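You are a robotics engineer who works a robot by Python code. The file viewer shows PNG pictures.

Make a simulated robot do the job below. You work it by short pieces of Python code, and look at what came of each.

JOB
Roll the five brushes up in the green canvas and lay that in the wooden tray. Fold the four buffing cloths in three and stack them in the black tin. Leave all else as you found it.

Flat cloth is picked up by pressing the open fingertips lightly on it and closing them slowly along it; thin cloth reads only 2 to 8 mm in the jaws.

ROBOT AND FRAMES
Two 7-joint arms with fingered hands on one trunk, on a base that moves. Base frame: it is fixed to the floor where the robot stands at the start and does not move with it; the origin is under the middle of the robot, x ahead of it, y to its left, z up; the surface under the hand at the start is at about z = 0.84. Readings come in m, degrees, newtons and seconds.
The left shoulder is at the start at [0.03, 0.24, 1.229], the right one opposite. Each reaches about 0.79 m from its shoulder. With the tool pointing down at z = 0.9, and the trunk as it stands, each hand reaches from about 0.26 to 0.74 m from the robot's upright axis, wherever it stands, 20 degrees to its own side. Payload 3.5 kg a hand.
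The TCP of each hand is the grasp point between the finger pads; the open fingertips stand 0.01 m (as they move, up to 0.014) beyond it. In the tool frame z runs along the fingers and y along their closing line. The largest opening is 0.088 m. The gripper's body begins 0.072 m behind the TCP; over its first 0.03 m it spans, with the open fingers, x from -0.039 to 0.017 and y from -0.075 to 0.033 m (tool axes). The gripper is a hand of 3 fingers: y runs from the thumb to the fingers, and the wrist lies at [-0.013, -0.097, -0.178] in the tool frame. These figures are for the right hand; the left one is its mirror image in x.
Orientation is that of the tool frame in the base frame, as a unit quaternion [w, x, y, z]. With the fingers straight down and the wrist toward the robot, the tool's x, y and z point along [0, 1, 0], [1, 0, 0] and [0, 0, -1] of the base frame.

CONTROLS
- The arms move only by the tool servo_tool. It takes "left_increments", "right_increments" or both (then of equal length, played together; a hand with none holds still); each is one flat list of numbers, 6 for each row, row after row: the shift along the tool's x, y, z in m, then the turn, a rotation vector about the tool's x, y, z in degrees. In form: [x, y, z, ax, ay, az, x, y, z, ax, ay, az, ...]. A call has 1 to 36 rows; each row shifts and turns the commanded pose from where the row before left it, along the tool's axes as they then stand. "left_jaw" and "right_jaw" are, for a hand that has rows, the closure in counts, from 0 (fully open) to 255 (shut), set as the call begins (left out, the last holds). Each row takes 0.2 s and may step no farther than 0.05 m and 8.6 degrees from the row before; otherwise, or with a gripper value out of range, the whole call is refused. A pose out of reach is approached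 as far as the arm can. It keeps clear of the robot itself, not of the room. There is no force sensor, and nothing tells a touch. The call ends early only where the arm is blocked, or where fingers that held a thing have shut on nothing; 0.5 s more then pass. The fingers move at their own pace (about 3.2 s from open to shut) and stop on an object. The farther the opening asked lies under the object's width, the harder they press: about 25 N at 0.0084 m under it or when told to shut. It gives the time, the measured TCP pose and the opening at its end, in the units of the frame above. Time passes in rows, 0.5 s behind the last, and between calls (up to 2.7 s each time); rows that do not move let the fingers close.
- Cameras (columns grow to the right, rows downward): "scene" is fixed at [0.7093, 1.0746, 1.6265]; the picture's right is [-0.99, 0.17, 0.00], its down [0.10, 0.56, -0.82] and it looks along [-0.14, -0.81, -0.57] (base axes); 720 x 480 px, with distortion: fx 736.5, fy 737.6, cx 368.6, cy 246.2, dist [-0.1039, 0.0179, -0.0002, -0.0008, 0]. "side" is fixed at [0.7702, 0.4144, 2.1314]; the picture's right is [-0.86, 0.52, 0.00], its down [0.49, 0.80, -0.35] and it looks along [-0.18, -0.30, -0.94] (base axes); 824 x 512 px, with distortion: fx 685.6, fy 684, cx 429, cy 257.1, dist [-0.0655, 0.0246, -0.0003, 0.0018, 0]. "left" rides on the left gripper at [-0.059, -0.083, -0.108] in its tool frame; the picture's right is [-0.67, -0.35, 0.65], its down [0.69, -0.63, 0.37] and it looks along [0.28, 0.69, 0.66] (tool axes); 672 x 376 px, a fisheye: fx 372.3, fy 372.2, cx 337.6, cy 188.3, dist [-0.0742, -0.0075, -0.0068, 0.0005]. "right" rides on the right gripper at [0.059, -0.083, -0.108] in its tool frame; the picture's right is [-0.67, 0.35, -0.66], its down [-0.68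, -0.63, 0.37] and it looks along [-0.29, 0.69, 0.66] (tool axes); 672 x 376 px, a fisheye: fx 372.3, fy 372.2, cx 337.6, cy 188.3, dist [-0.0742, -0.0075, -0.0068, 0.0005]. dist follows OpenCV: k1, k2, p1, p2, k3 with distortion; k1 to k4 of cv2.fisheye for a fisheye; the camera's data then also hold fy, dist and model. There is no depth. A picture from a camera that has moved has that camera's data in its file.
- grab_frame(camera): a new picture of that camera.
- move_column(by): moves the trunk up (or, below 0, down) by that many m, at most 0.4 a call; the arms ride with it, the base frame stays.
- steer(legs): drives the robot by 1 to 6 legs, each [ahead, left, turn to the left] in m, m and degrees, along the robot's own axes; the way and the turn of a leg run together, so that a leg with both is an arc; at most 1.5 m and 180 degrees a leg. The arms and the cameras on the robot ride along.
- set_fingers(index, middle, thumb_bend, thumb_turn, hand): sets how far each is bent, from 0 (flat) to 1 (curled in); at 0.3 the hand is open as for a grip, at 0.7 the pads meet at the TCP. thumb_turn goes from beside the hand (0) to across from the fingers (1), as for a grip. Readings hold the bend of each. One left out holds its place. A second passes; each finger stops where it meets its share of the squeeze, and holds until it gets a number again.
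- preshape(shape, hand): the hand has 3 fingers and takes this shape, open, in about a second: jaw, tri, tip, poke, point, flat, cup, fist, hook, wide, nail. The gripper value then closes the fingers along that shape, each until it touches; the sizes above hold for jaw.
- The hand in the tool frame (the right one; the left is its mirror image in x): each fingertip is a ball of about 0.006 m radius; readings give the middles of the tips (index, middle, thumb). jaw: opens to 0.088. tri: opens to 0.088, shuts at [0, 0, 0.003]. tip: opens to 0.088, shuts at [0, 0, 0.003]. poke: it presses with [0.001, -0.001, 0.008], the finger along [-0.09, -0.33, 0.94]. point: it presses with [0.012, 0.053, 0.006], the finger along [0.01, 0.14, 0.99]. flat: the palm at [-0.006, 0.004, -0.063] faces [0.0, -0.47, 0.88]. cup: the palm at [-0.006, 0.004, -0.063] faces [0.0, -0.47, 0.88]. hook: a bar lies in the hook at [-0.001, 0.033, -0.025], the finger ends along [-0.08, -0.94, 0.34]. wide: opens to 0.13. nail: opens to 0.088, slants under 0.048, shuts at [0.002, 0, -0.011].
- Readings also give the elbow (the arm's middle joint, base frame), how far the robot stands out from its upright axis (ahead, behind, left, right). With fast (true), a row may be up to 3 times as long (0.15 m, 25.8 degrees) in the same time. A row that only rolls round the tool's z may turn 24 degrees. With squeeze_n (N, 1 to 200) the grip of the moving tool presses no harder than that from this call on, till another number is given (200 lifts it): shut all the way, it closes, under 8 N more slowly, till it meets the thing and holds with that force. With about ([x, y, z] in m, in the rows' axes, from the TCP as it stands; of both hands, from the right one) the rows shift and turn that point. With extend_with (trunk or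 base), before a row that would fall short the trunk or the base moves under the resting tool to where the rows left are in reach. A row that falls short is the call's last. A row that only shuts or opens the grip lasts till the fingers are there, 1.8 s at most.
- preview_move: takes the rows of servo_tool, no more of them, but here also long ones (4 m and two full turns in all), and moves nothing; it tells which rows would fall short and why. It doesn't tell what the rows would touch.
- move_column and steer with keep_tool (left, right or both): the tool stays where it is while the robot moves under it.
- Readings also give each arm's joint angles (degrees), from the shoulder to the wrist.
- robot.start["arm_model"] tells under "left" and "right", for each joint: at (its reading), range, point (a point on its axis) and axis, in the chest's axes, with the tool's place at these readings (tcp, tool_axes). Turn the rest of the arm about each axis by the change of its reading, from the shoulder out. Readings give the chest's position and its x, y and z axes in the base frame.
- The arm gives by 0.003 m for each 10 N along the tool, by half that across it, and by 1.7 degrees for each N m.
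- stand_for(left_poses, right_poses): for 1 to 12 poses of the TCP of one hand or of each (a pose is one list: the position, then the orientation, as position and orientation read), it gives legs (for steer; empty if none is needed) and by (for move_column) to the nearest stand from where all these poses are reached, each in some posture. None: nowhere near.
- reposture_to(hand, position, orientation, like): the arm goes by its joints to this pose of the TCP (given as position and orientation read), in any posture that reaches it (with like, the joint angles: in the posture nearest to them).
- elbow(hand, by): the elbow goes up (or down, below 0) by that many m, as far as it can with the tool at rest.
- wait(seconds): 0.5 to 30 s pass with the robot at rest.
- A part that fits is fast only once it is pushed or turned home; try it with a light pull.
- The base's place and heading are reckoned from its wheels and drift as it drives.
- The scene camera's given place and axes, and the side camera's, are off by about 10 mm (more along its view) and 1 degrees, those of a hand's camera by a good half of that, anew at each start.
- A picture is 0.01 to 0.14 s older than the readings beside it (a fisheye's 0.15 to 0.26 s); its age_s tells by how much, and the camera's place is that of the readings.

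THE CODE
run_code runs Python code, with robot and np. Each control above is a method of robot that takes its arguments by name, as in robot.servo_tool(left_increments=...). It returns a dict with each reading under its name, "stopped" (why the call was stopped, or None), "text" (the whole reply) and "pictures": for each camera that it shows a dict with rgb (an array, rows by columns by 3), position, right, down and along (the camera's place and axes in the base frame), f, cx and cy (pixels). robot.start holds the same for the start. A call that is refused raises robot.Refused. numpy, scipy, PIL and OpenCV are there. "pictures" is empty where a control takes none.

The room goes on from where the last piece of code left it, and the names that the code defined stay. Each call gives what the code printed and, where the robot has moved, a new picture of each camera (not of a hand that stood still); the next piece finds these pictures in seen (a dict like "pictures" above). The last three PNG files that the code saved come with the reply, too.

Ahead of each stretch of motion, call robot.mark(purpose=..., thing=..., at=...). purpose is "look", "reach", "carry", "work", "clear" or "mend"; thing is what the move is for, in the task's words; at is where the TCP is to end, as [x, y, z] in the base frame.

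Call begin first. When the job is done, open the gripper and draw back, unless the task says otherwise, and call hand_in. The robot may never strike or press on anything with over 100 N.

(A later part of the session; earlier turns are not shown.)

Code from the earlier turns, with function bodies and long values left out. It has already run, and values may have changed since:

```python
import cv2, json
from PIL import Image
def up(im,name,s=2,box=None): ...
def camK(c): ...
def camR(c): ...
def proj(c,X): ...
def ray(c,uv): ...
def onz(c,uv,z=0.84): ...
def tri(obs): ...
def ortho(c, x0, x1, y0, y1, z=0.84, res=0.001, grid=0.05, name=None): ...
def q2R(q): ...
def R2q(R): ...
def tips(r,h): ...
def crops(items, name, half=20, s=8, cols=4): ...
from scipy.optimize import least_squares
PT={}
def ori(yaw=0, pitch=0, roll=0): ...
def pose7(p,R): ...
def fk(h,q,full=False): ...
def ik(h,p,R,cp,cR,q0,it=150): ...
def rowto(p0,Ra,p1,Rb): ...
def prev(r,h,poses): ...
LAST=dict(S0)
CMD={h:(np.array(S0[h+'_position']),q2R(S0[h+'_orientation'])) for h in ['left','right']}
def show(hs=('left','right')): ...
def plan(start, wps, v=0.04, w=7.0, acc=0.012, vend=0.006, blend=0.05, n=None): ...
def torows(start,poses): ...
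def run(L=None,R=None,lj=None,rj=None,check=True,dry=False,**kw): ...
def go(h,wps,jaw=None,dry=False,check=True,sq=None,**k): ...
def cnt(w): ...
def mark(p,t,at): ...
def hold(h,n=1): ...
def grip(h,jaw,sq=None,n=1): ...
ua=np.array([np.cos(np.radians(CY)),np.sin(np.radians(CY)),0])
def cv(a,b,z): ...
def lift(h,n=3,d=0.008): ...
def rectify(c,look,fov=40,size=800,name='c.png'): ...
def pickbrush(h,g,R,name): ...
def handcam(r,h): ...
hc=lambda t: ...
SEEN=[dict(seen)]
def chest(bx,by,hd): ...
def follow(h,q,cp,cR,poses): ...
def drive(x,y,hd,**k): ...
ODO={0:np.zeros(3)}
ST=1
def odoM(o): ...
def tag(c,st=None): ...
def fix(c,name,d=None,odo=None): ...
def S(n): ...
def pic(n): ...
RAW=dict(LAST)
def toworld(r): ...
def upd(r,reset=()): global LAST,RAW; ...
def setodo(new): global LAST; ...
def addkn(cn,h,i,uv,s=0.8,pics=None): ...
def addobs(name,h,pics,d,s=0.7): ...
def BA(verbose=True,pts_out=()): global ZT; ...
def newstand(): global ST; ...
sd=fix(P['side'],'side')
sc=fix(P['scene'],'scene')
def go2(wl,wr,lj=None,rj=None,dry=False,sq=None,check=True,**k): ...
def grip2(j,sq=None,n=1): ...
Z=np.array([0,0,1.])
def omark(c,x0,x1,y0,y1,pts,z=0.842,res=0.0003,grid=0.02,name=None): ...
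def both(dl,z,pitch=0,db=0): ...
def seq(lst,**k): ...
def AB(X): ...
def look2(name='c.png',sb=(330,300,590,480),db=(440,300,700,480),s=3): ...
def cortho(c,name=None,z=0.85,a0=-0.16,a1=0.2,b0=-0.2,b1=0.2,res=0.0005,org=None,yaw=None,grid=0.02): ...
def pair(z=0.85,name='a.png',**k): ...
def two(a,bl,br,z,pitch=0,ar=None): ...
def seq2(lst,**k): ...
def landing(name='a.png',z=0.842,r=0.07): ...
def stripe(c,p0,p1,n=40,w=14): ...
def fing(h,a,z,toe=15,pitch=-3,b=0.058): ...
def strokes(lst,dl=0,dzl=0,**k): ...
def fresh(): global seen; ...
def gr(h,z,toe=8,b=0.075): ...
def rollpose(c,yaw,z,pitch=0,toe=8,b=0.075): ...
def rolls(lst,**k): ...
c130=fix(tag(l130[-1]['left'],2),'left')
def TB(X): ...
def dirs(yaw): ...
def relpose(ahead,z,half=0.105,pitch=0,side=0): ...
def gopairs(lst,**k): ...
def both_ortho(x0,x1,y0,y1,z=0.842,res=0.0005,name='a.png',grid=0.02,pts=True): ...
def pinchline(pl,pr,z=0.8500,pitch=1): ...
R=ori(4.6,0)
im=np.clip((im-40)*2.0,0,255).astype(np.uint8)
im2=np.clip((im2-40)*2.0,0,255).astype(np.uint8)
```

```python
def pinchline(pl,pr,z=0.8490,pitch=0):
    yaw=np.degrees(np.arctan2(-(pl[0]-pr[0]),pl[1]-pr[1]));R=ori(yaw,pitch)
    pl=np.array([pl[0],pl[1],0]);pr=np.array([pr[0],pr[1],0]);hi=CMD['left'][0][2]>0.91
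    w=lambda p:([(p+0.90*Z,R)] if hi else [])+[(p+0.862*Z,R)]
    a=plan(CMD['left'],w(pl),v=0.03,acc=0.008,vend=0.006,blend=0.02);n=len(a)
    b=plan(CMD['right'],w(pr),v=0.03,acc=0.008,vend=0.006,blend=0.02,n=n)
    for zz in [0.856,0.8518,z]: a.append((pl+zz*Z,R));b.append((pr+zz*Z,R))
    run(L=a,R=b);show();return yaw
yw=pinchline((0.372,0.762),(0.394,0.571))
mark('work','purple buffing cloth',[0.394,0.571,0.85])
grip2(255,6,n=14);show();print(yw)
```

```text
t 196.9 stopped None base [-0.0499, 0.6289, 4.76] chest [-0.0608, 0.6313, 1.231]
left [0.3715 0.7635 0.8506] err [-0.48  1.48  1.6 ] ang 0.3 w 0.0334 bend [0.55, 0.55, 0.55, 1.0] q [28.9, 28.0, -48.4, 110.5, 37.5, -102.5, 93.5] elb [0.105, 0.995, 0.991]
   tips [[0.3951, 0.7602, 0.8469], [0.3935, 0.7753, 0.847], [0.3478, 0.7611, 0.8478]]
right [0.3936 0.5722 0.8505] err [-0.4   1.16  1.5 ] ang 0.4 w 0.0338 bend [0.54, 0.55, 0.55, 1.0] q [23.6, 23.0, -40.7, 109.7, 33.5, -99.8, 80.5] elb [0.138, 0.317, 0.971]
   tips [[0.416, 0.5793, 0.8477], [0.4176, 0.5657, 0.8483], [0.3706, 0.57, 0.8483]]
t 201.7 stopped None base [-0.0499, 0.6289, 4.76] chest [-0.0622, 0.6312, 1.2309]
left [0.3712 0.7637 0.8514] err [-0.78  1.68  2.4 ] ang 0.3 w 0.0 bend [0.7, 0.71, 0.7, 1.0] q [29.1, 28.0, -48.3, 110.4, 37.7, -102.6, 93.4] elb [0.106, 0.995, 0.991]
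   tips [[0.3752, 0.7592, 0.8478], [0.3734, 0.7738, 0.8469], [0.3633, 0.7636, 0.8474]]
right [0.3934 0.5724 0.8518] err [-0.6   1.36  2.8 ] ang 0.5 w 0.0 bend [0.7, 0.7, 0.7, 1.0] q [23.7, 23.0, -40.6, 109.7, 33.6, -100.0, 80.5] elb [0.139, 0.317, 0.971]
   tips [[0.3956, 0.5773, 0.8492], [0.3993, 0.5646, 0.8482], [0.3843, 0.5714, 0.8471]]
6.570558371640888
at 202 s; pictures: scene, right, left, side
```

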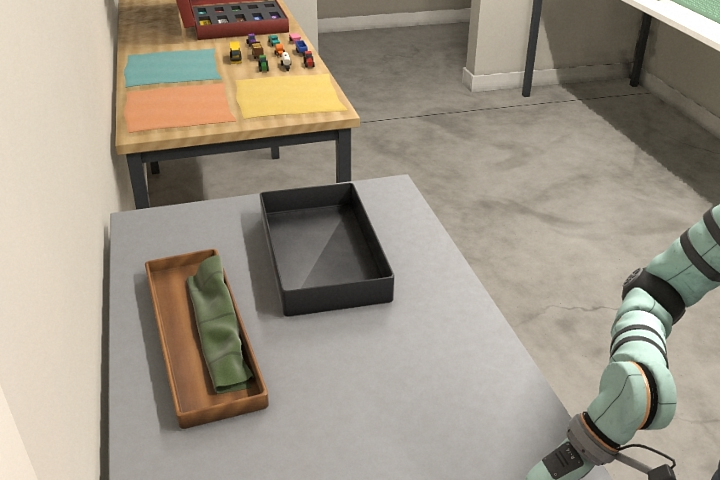

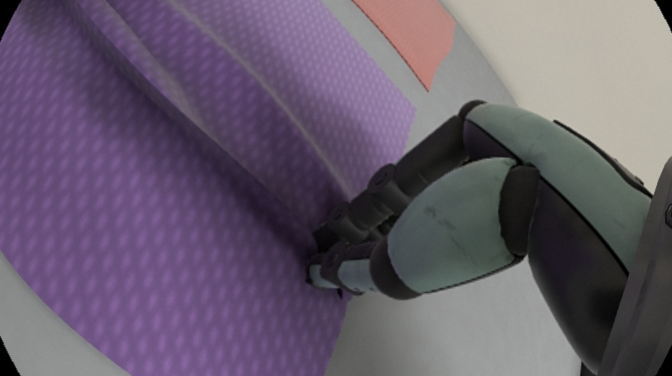

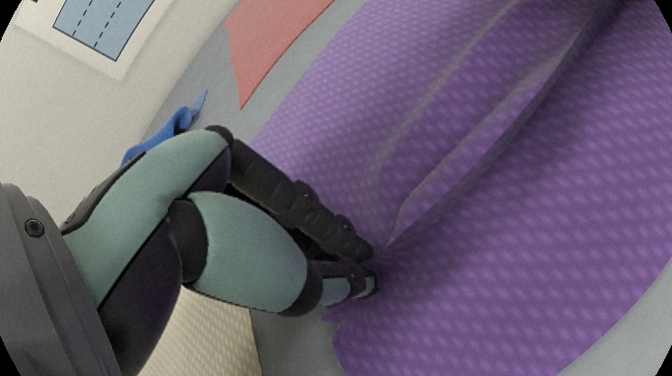

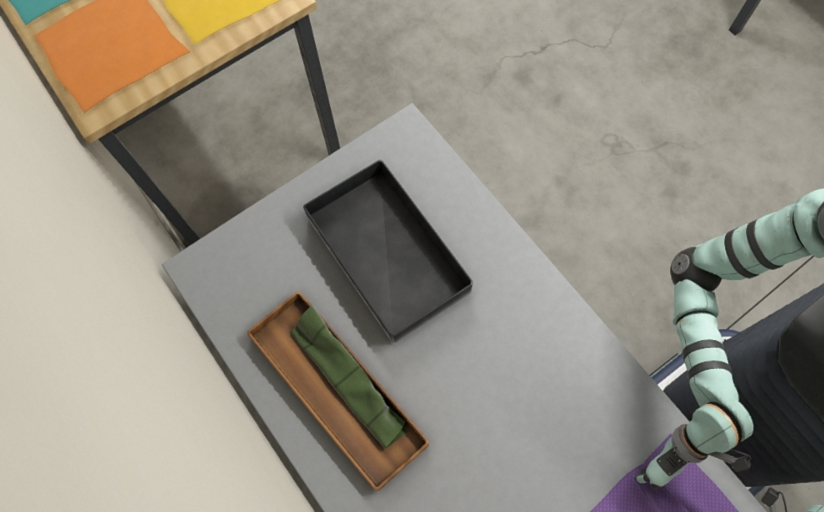

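```python
SEEN.append(dict(seen))
HALF=np.linalg.norm(CMD['left'][0]-CMD['right'][0])/2;print(HALF)
def linepose(c,yaw,z,half,pitch=0):
    u,v=dirs(yaw);c=np.array([c[0],c[1],z]);return (c+half*v,ori(yaw,pitch)),(c-half*v,ori(yaw,pitch))
c0=(CMD['left'][0]+CMD['right'][0])/2
mark('carry','purple buffing cloth',[0.62,-0.145,0.86])
gopairs([linepose(c0,yw,0.865,HALF),linepose(c0+0.01*ua,yw,0.93,HALF+0.001),relpose(0.50,1.10,HALF+0.002)],lj=255,rj=255,sq=15,v=0.025,acc=0.004,vend=0.002,blend=0.04);show()
```

```text
0.09613142046178245
t 205.9 stopped None base [-0.0499, 0.6289, 4.76] chest [-0.0589, 0.6315, 1.2309]
left [0.4407 0.7699 1.0999] err [ 0.4976  1.746  -0.1   ] ang 0.3 w 0.0 bend [0.68, 0.72, 0.7, 1.0] q [60.2, 30.4, -31.7, 111.2, 89.0, -141.7, 110.3] elb [0.229, 0.984, 1.117]
   tips [[0.4453, 0.7662, 1.0959], [0.4402, 0.7795, 1.0971], [0.4341, 0.7695, 1.0966]]
right [0.4562 0.5745 1.0999] err [-0.3087  1.9319 -0.1   ] ang 0.5 w 0.0 bend [0.71, 0.69, 0.7, 1.0] q [55.9, 23.4, -24.4, 111.7, 88.6, -151.9, 109.7] elb [0.274, 0.358, 1.087]
   tips [[0.4552, 0.5805, 1.097], [0.4617, 0.5641, 1.0951], [0.4488, 0.574, 1.0965]]
at 206 s; pictures: scene, right, left, side
```

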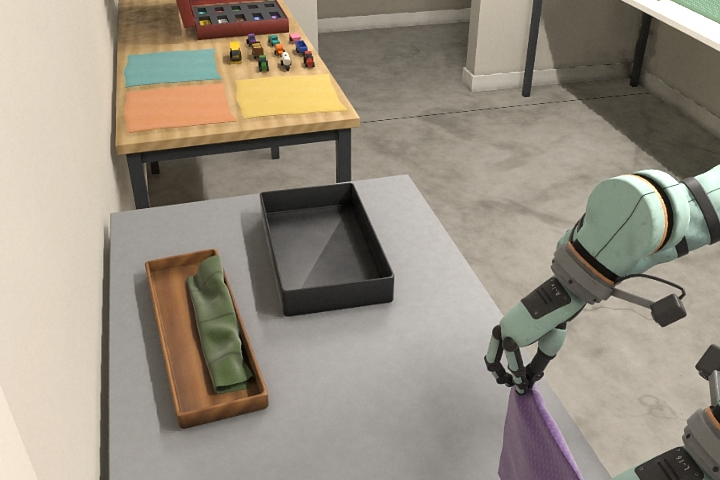

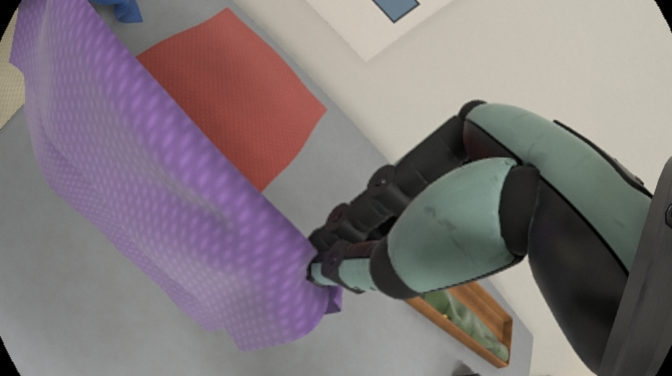

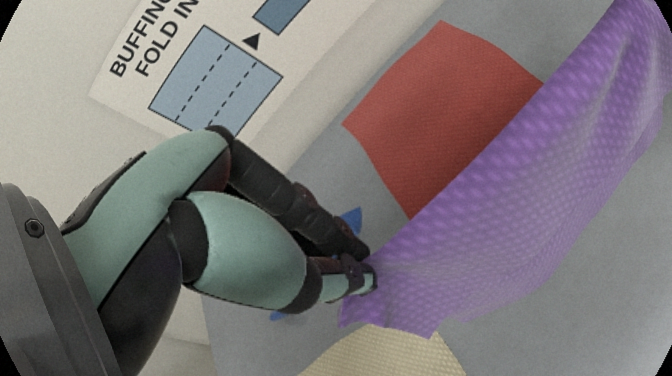

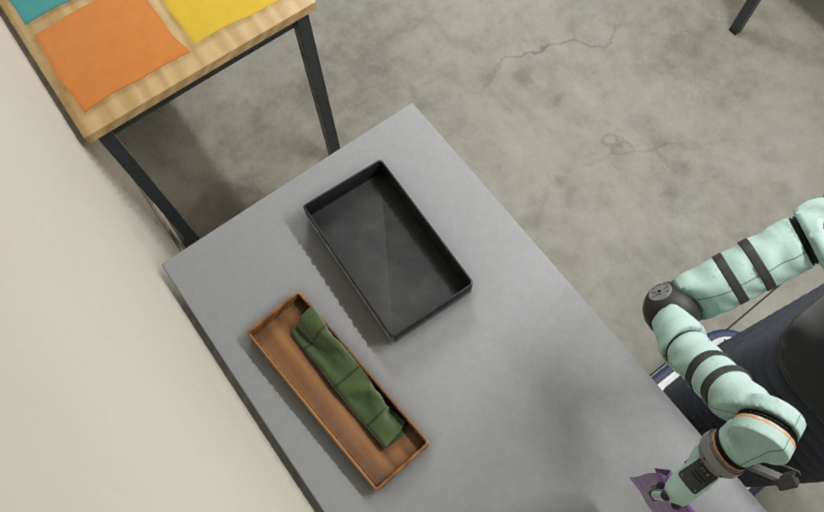

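```python
SEEN.append(dict(seen));PUR_HANG=dict(seen);PUR_ST=ST
NY=2.9;NC=np.array([0.581,-0.0474,0]);nu,nv=dirs(NY);NB=NC-0.54*nu
newstand();r=drive(NB[0],NB[1],NY);show()
```

```text
t 210.6 stopped None base [0.0431, -0.0628, 2.96] chest [0.0369, -0.064, 1.2309]
left [0.54   0.06   1.0998] err [0. 0. 0.] ang 0.0 w 0.0 bend [0.68, 0.72, 0.7, 1.0] q [60.0, 30.4, -31.6, 111.3, 89.0, -141.5, 110.2] elb [0.334, 0.281, 1.117]
   tips [[0.5444, 0.0561, 1.0958], [0.5398, 0.0696, 1.097], [0.5334, 0.0597, 1.0965]]
right [ 0.5497 -0.136   1.0994] err [0. 0. 0.] ang 0.0 w 0.0 bend [0.71, 0.69, 0.7, 1.0] q [56.0, 23.7, -24.6, 111.5, 89.4, -152.3, 110.6] elb [0.362, -0.347, 1.088]
   tips [[0.5489, -0.13, 1.0965], [0.5548, -0.1466, 1.0945], [0.5423, -0.1363, 1.096]]
at 211 s; pictures: scene, right, left, side
```

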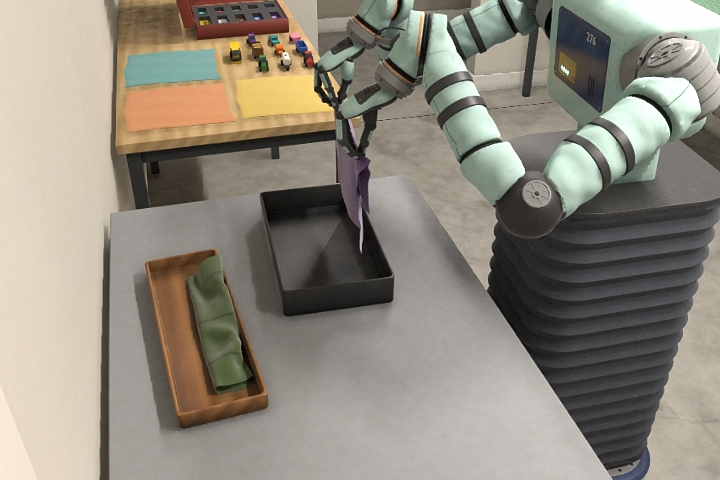

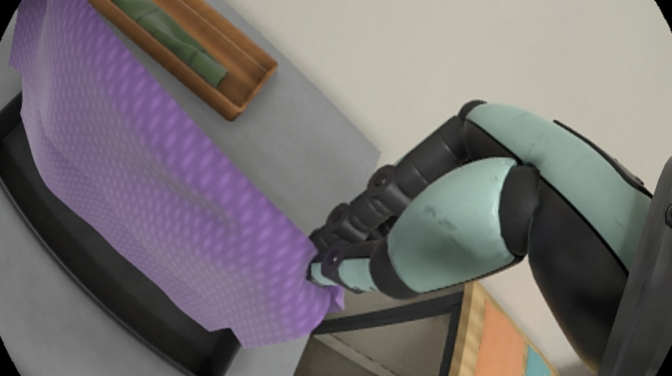

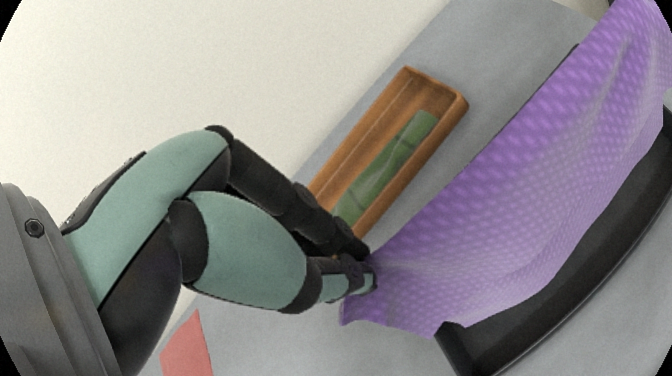

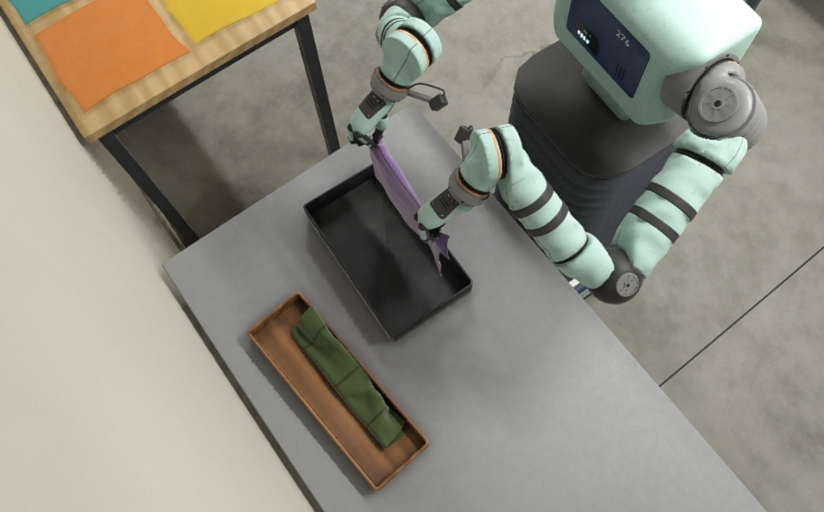

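```python
SEEN.append(dict(seen))
PT['sal_fr']=onz(c130,(126.5,80),0.842)[0]
it=[(S('right'),(381,153),'tab_fr',[(381,153),proj(S('right'),PT['tab_fr'])[0]]),(S('left'),(196,308),'sal_fr',[(196,308),proj(S('left'),PT['sal_fr'])[0]]),
(S('scene'),(361,252),'long L'),(S('side'),(440,276),'long L'),(S('scene'),(367,212),'short L'),(S('side'),(449,260),'short L'),(S('left'),(433,337),'short L'),(S('right'),(243,349),'short R'),
(S('scene'),(357,152),'tips',proj(S('scene'),tips(LAST,'left'))),(S('scene'),(333,102),'tips',proj(S('scene'),tips(LAST,'right'))),(S('right'),(208,331),'long R'),(S('side'),(374,177),'long R')]
crops(it,'a.png',half=16,s=10)
look2(s=4,sb=(280,70,440,290),db=(330,100,490,320))
```

```text
at 211 s; pictures: a.png, c.png
```

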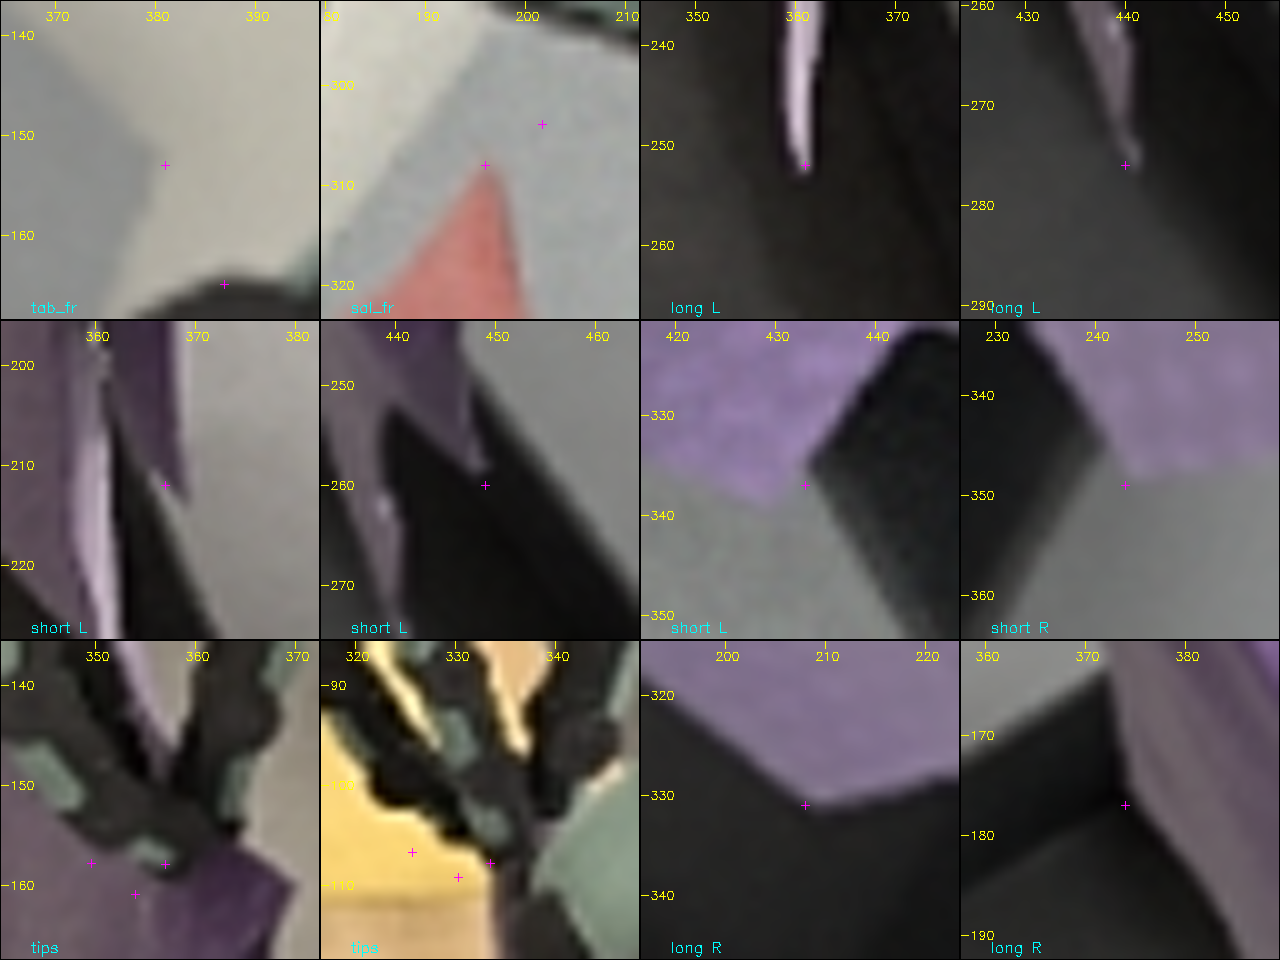

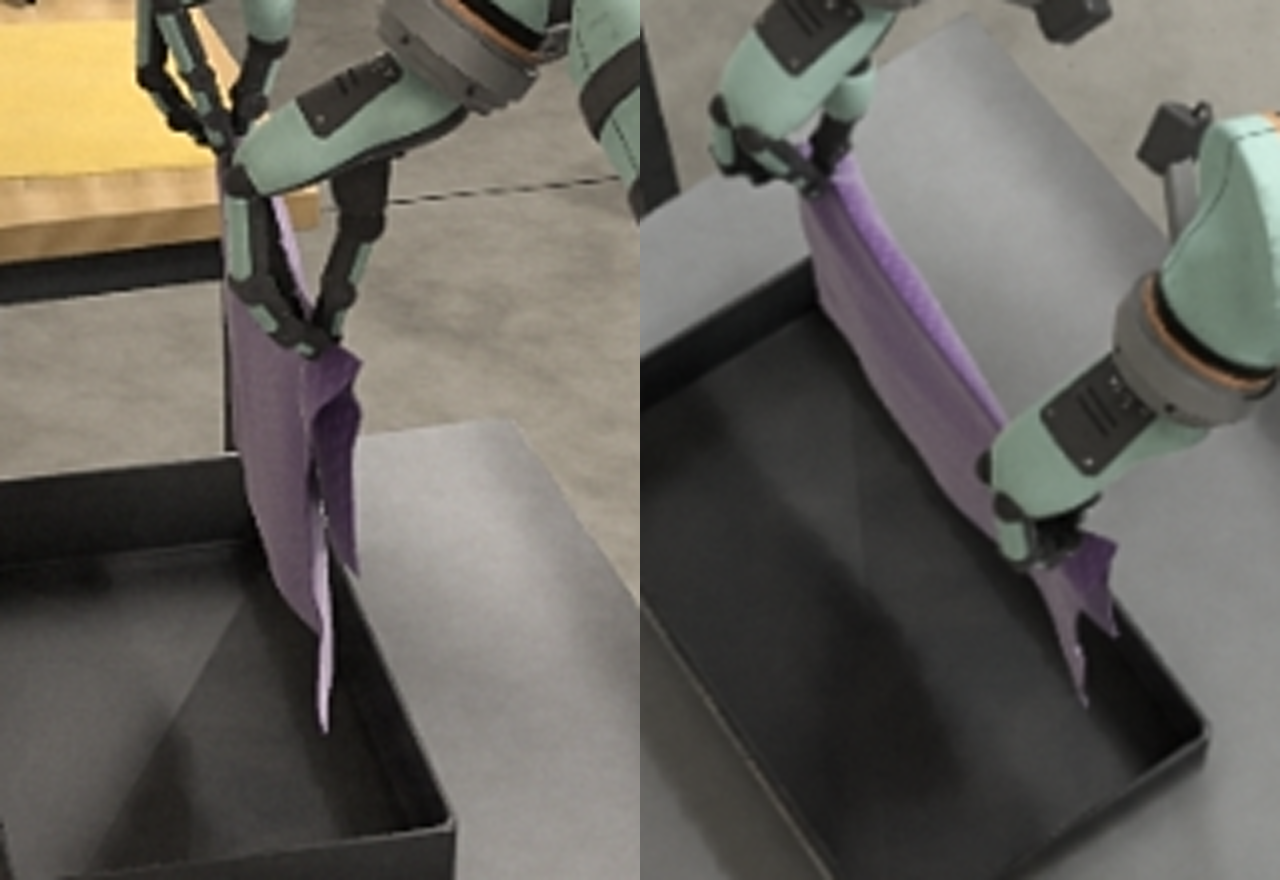

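```python
def localize(marks,kn=(),pics=None):
    pics=pics or seen;o0=ODO[ST].copy()
    def res(o):
        od={ST:o};r=list((o-o0)/[0.05,0.05,0.08]);M,t=odoM(o)
        for cn,X,uv in marks: r+=list(proj(fix(tag(pics[cn]),cn,None,od),X)[0]-uv)
        for cn,h,i,uv in kn: r+=list((proj(fix(tag(pics[cn]),cn),M@tips(RAW,h)[i]+t)[0]-uv)/0.8)
        return np.array(r)
    s=least_squares(res,o0,x_scale=0.01);b0=LAST['robot x, y, heading'];setodo(s.x);print('res',res(s.x)[3:].round(1),'base',b0,'->',LAST['robot x, y, heading'])
localize([('right',PT['tab_fr'],(380.3,152)),('left',PT['sal_fr'],(196.5,307))],[('scene','left',1,(357,157)),('scene','right',0,(334,104))])
def NBc(X): X=np.atleast_2d(X);return np.c_[(X-NC)@nu,(X-NC)@nv,X[:,2]].round(4)
print('tcp',NBc([LAST['left_position'],LAST['right_position']]))
for n,o in [('long L',[('scene',(361,253)),('side',(441.3,276.5))]),('short L',[('scene',(369.3,214)),('side',(449,259)),('left',(429.7,339.3))]),('long R',[('right',(208.5,331.5)),('side',(374,176))]),('short R',[('right',(244,349)),('left',(664,122))])]:
    X,e=tri([(S(c),uv) for c,uv in o]);print(n,NBc(X),np.round(e,4))
# tin's inner floor corners and rim from the fixed cameras
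sd=fix(SEEN[-8]['side'],'side') if False else sd
Image.fromarray(np.hstack([cortho(sd,z=0.897,org=NC,yaw=NY,a0=-0.12,a1=0.12,b0=-0.19,b1=0.19,res=0.0005),cortho(sc,z=0.897,org=NC,yaw=NY,a0=-0.12,a1=0.12,b0=-0.19,b1=0.19,res=0.0005)])).save('a.png')
```

```text
res [ 0.6  0.4  0.8  0.6 -0.1 -2.1  0.4  1.2] base [0.0431, -0.0628, 2.96] -> [0.0343, -0.0753, 2.36]
tcp [[-0.044   0.092   1.0998]
 [-0.0463 -0.1042  1.0994]]
long L [[-0.046   0.1212  0.9246]] [0.0007 0.0007]
short L [[-0.0597  0.1203  0.9982]] [0.0007 0.0013 0.0014]
long R [[-0.0558 -0.1304  0.9218]] [0.0006 0.0006]
short R [[-0.0139 -0.2232  0.7791]] [0.0045 0.0045]
at 211 s; pictures: a.png
```

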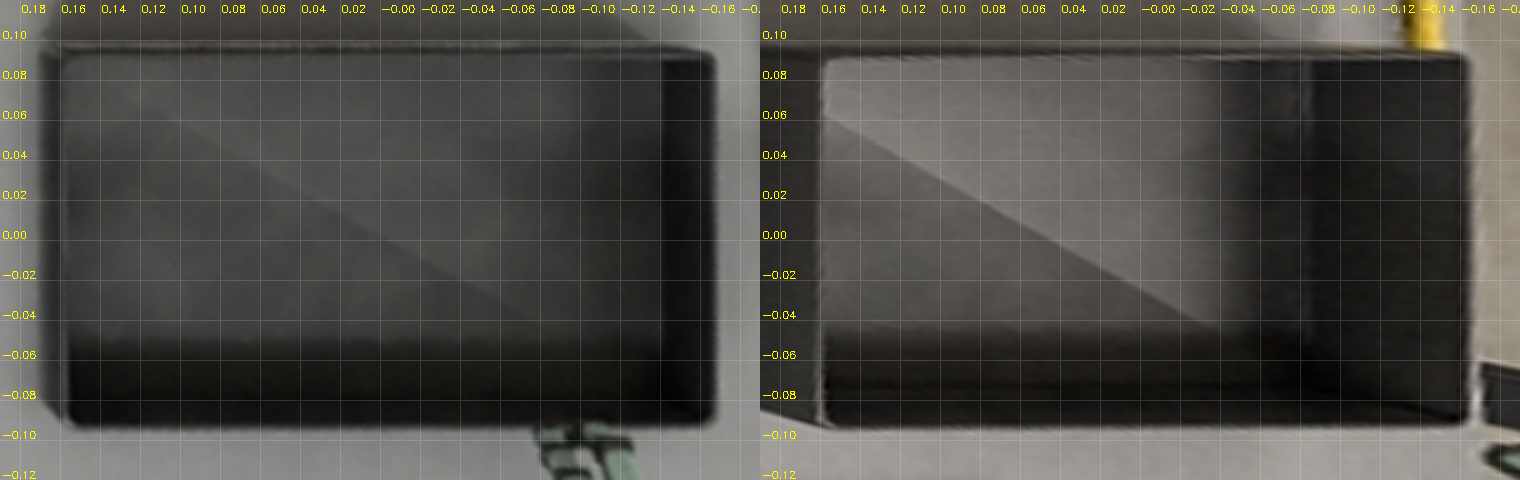

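```python
HALF=0.098
def tinp(a,z,pitch=0,b=-0.004,da=0.0):
    l,r=linepose(NC+a*nu+b*nv,NY,z,HALF,pitch);return (l[0]+da*nu,l[1]),(r[0]-da*nu,r[1])
def lay(lst,**k): return gopairs([tinp(*x) for x in lst],**k)
mark('work','purple buffing cloth',tinp(-0.051,0.938)[1][0])
lay([(0.025,1.085),(0.042,1.05),(0.042,1.026)],v=0.014,acc=0.003,vend=0.002,blend=0.03)
lay([(0.038,1.019),(0.028,1.015),(0.015,1.004),(-0.051,0.938)],v=0.012,acc=0.003,vend=0.002,blend=0.006);show()
fresh();look2(s=4,sb=(240,140,440,330),db=(290,140,490,330))
```

```text
t 217.0 stopped None base [0.0343, -0.0753, 2.36] chest [0.0275, -0.0757, 1.2309]
left [0.5247 0.0445 0.9382] err [-0.5896  0.5706  0.2   ] ang 0.4 w 0.0 bend [0.68, 0.72, 0.7, 1.0] q [40.2, 27.2, -39.1, 107.9, 52.8, -111.5, 89.6] elb [0.26, 0.271, 1.026]
   tips [[0.5291, 0.0406, 0.9342], [0.5246, 0.0541, 0.9354], [0.5181, 0.0443, 0.9349]]
right [ 0.5346 -0.151   0.9383] err [-0.5758  0.8996  0.3   ] ang 0.1 w 0.0 bend [0.71, 0.69, 0.7, 1.0] q [38.0, 24.3, -35.6, 107.6, 50.9, -112.6, 85.9] elb [0.283, -0.388, 1.015]
   tips [[0.5338, -0.1449, 0.9354], [0.5398, -0.1615, 0.9334], [0.5273, -0.1512, 0.9349]]
at 217 s; pictures: scene, right, left, side, c.png
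```

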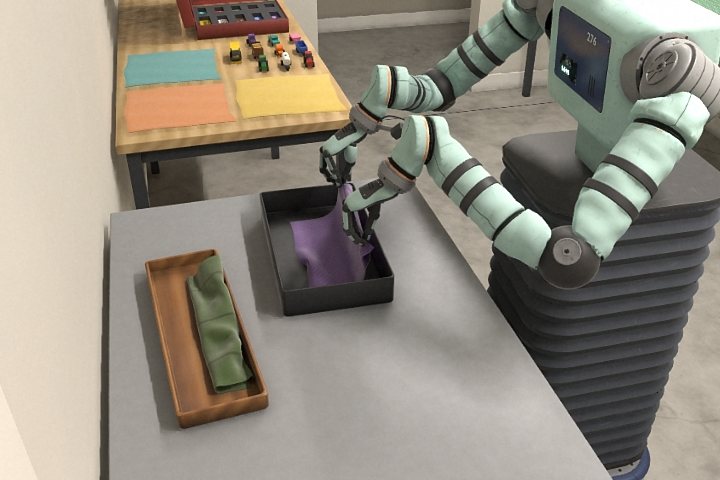

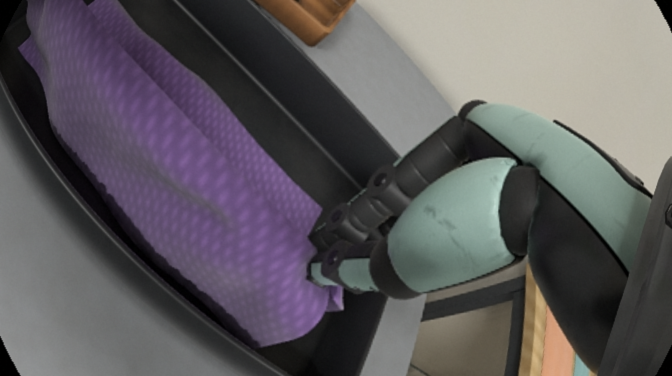

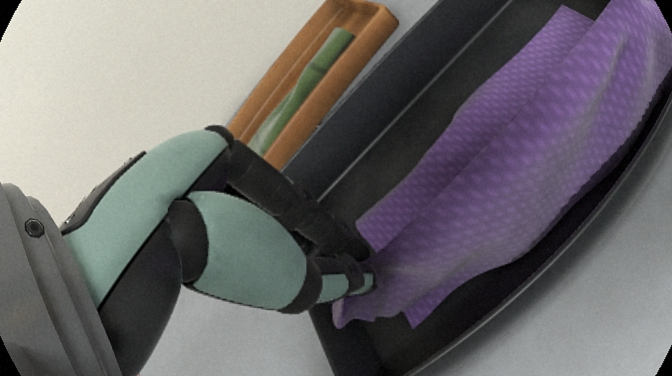

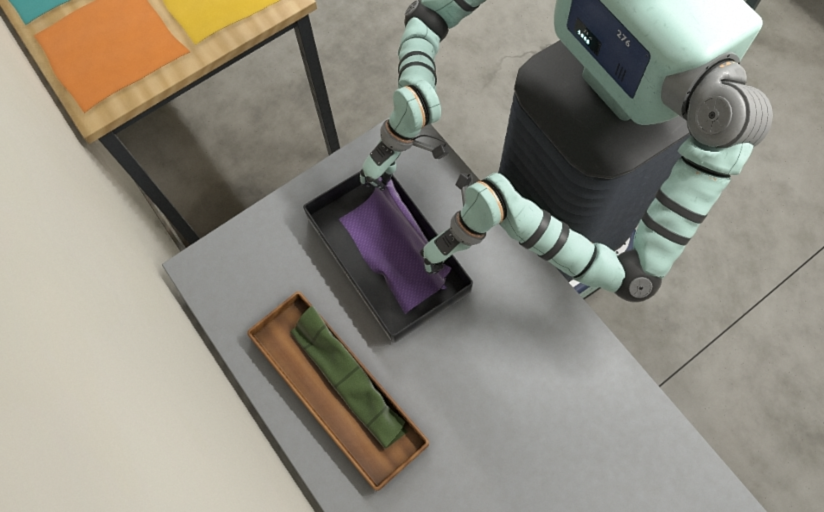

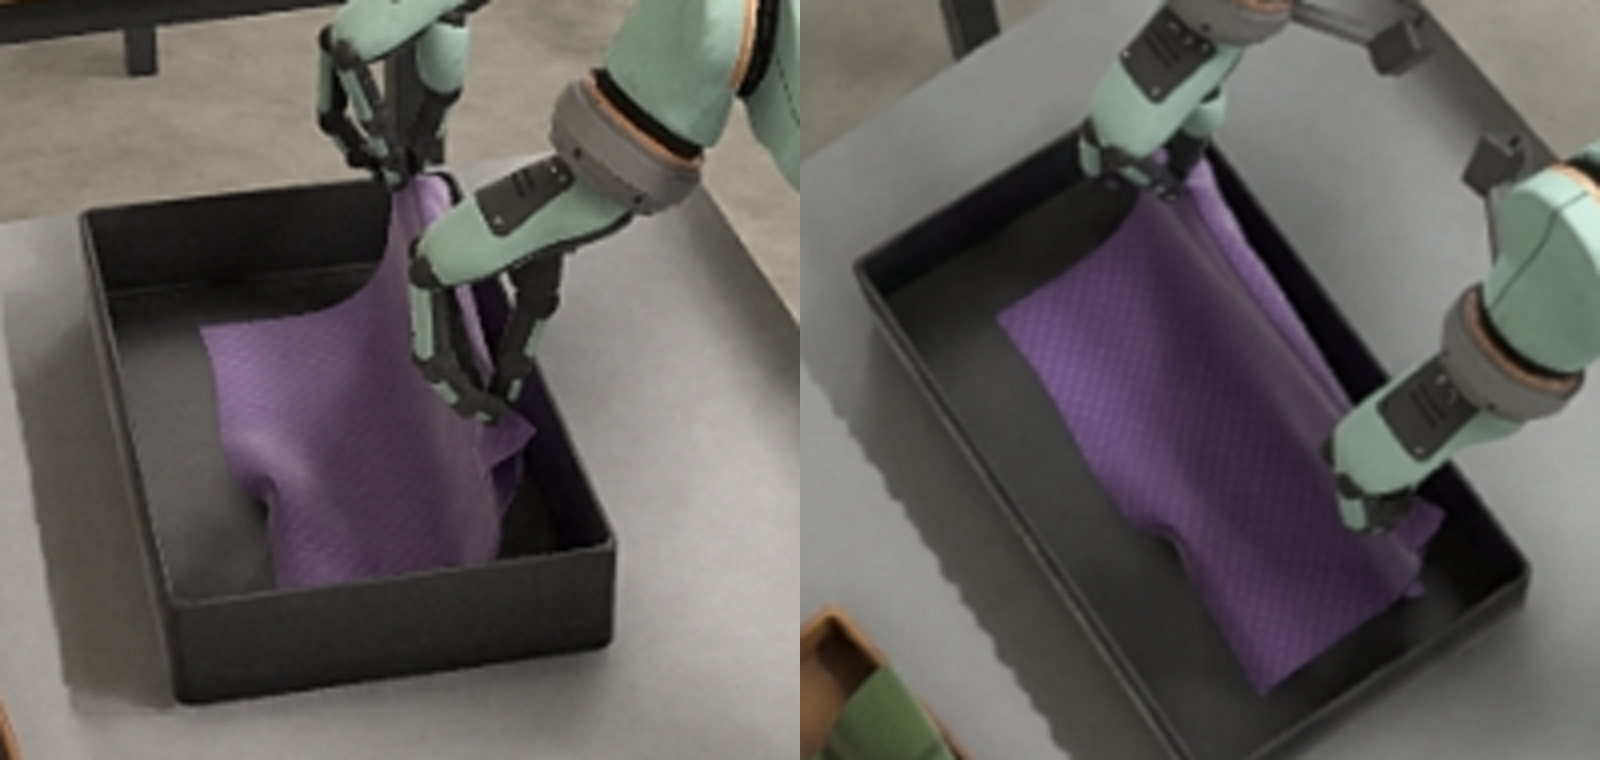

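```python
def tinview(z=0.845,cams=('side','scene','left','right'),name='a.png',res=0.0005):
    ims=[cortho(S(k),z=z,org=NC,yaw=NY,a0=-0.12,a1=0.12,b0=-0.19,b1=0.19,res=res) for k in cams]
    Image.fromarray(np.vstack([np.hstack(ims[i:i+2]) for i in range(0,len(ims),2)])).save(name)
tinview()
```

```text
at 217 s; pictures: a.png
```

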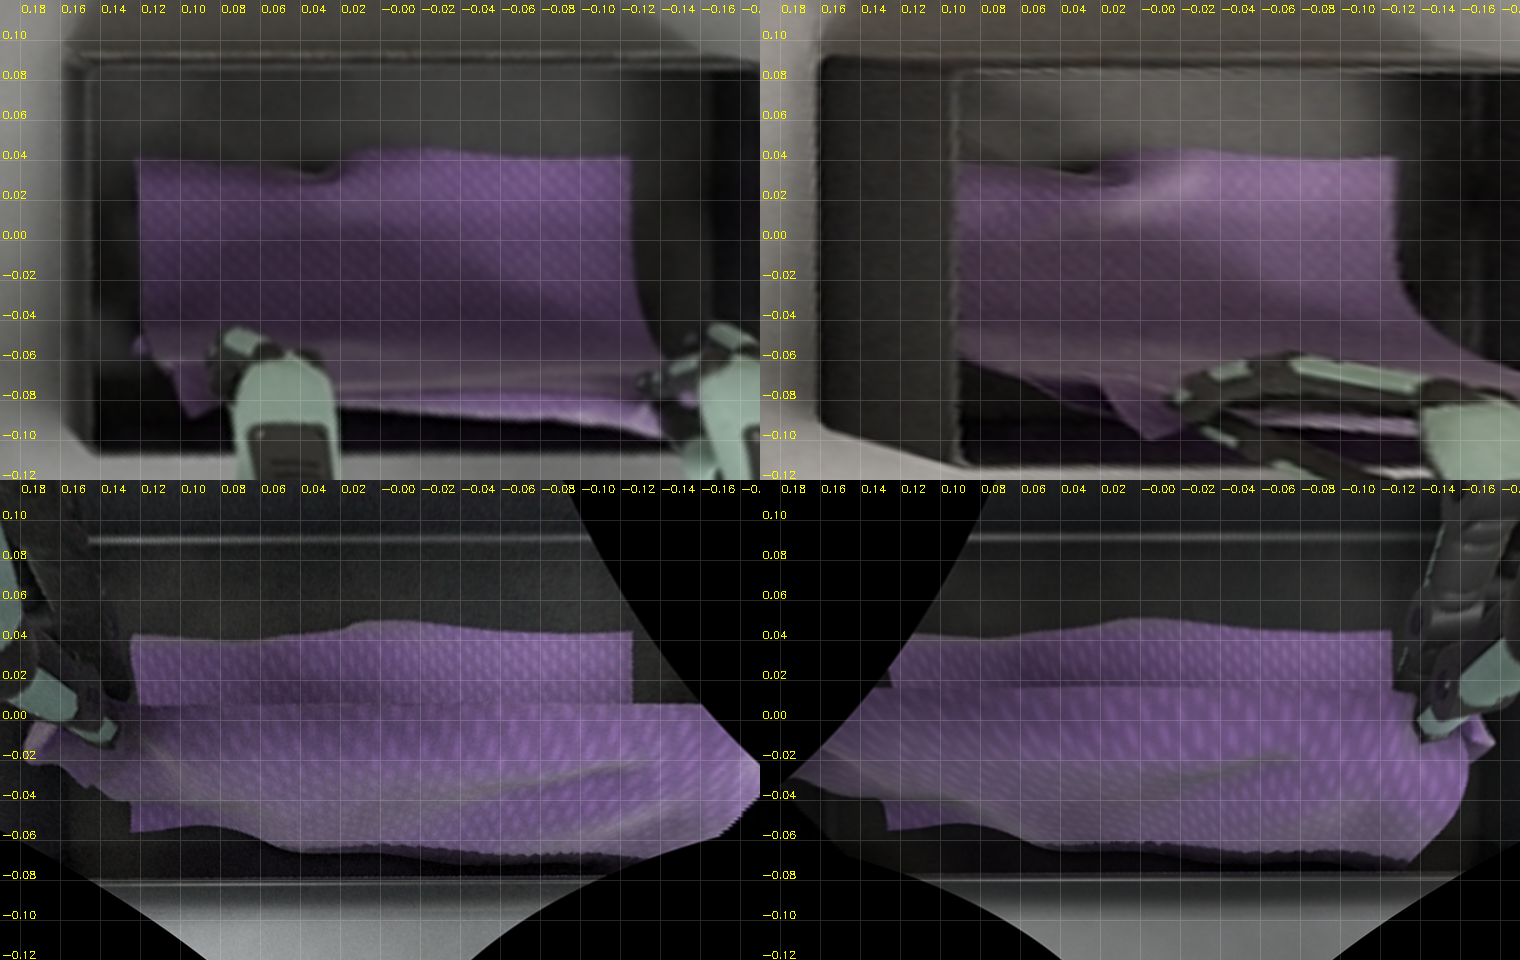

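```python
mark('work','purple buffing cloth',tinp(0.037,0.86)[1][0])
lay([(-0.008,0.922),(0.024,0.890),(0.037,0.861)],v=0.011,acc=0.003,vend=0.002,blend=0.02);show()
fresh();tinview(0.848)
```

```text
t 220.3 stopped None base [0.0343, -0.0753, 2.36] chest [0.0278, -0.0756, 1.231]
left [0.6129 0.0482 0.8617] err [-0.3269 -0.1616  0.7   ] ang 0.3 w 0.0 bend [0.68, 0.72, 0.7, 1.0] q [47.1, 22.3, -43.8, 76.8, 41.0, -81.1, 73.4] elb [0.29, 0.238, 1.042]
   tips [[0.6173, 0.0443, 0.8577], [0.6114, 0.0589, 0.8594], [0.6063, 0.048, 0.8584]]
right [ 0.6225 -0.1462  0.8618] err [-0.6031  1.1674  0.8   ] ang 0.2 w 0.0 bend [0.71, 0.7, 0.7, 1.0] q [45.8, 20.6, -40.5, 76.4, 39.5, -81.8, 70.6] elb [0.312, -0.359, 1.035]
   tips [[0.6217, -0.1402, 0.8589], [0.6277, -0.1568, 0.8569], [0.6151, -0.1465, 0.8584]]
at 220 s; pictures: scene, right, left, side, a.png
```

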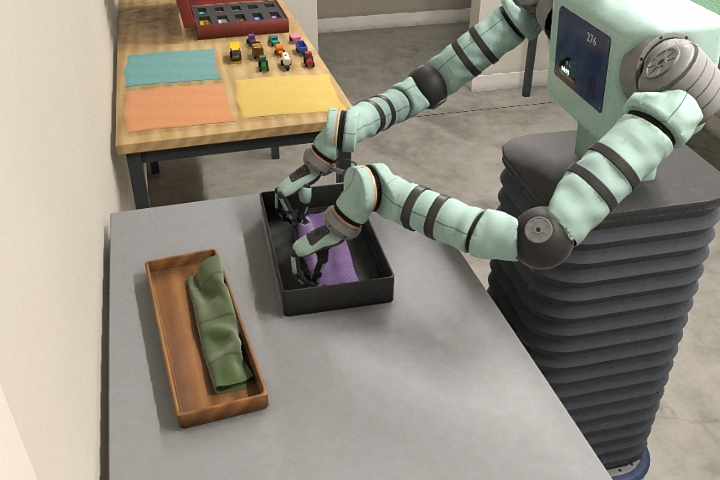

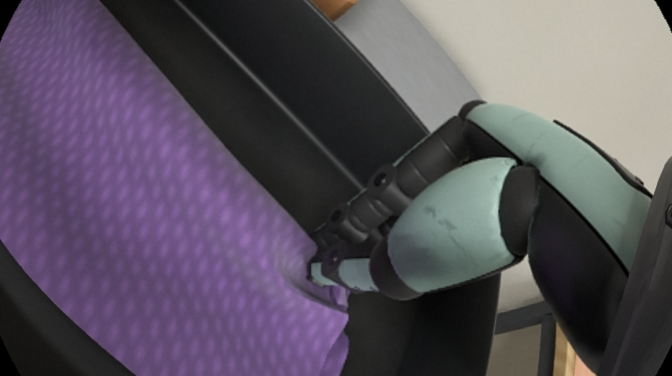

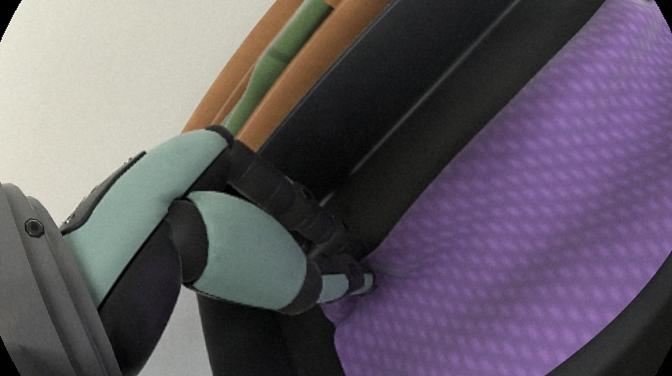

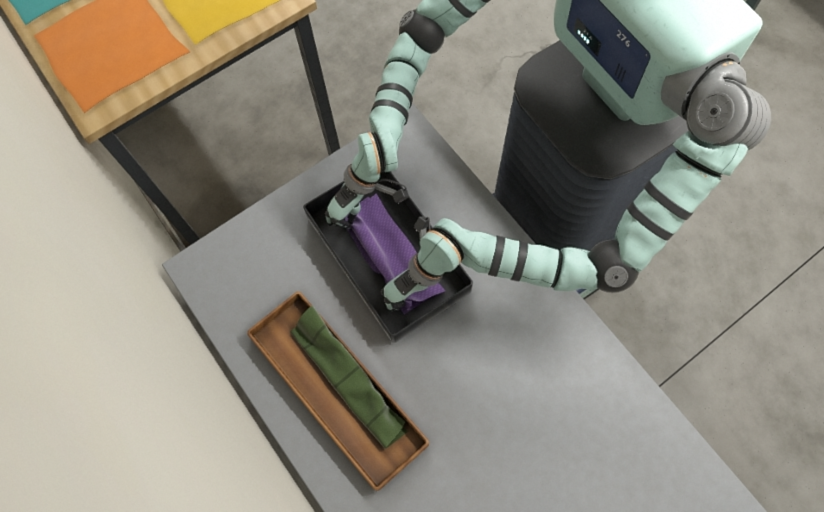

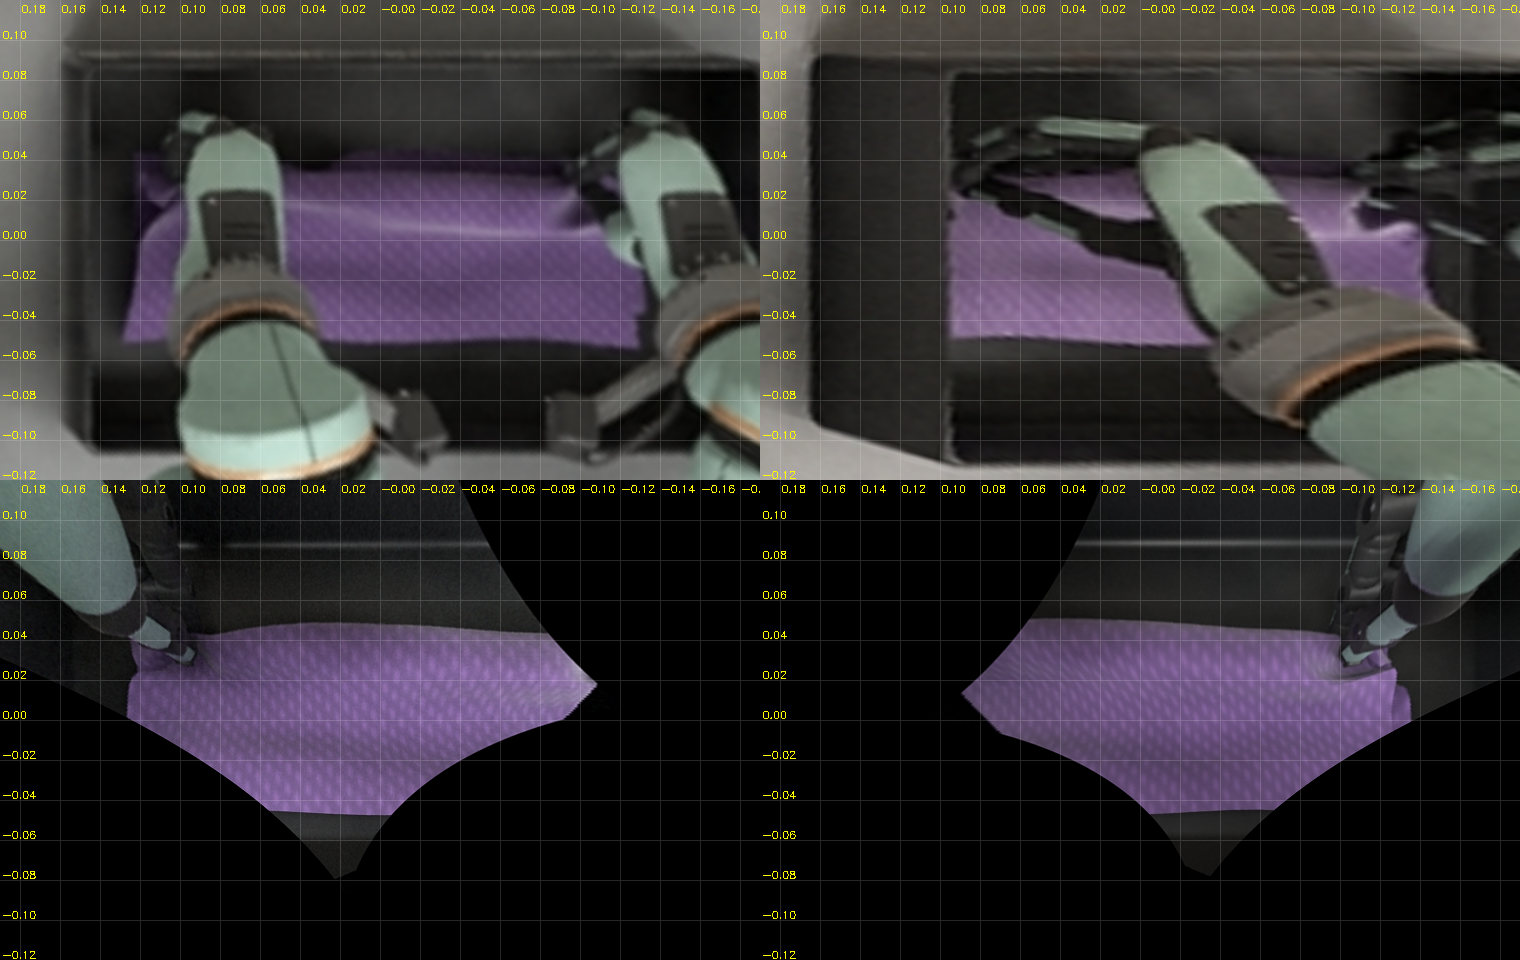

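```python
lay([(0.040,0.859)],v=0.004,acc=0.003,vend=0.002)
mark('clear','purple buffing cloth',tinp(-0.03,0.97)[1][0])
grip2(cnt(0.02),15)
lay([(0.038,0.89),(0.02,0.94),(-0.03,0.97)],v=0.03,acc=0.006,vend=0.004,blend=0.03);show()
fresh();tinview(0.848)
```

```text
t 224.3 stopped None base [0.0343, -0.0753, 2.36] chest [0.0275, -0.0756, 1.2313]
left [0.5454 0.0461 0.9705] err [-0.8427  1.1782  0.5   ] ang 0.4 w 0.0195 bend [0.61, 0.61, 0.61, 1.0] q [44.8, 26.7, -36.3, 105.4, 57.6, -114.6, 89.1] elb [0.28, 0.265, 1.044]
   tips [[0.562, 0.0418, 0.9661], [0.5603, 0.0555, 0.9674], [0.5285, 0.0458, 0.9674]]
right [ 0.5552 -0.1505  0.9703] err [-1.0389  0.3072  0.3   ] ang 0.1 w 0.0204 bend [0.6, 0.61, 0.6, 1.0] q [42.8, 23.8, -32.9, 105.1, 55.7, -116.0, 85.7] elb [0.303, -0.381, 1.032]
   tips [[0.5711, -0.1443, 0.9665], [0.5713, -0.1583, 0.9675], [0.5379, -0.1515, 0.9685]]
at 224 s; pictures: scene, right, left, side, a.png
```

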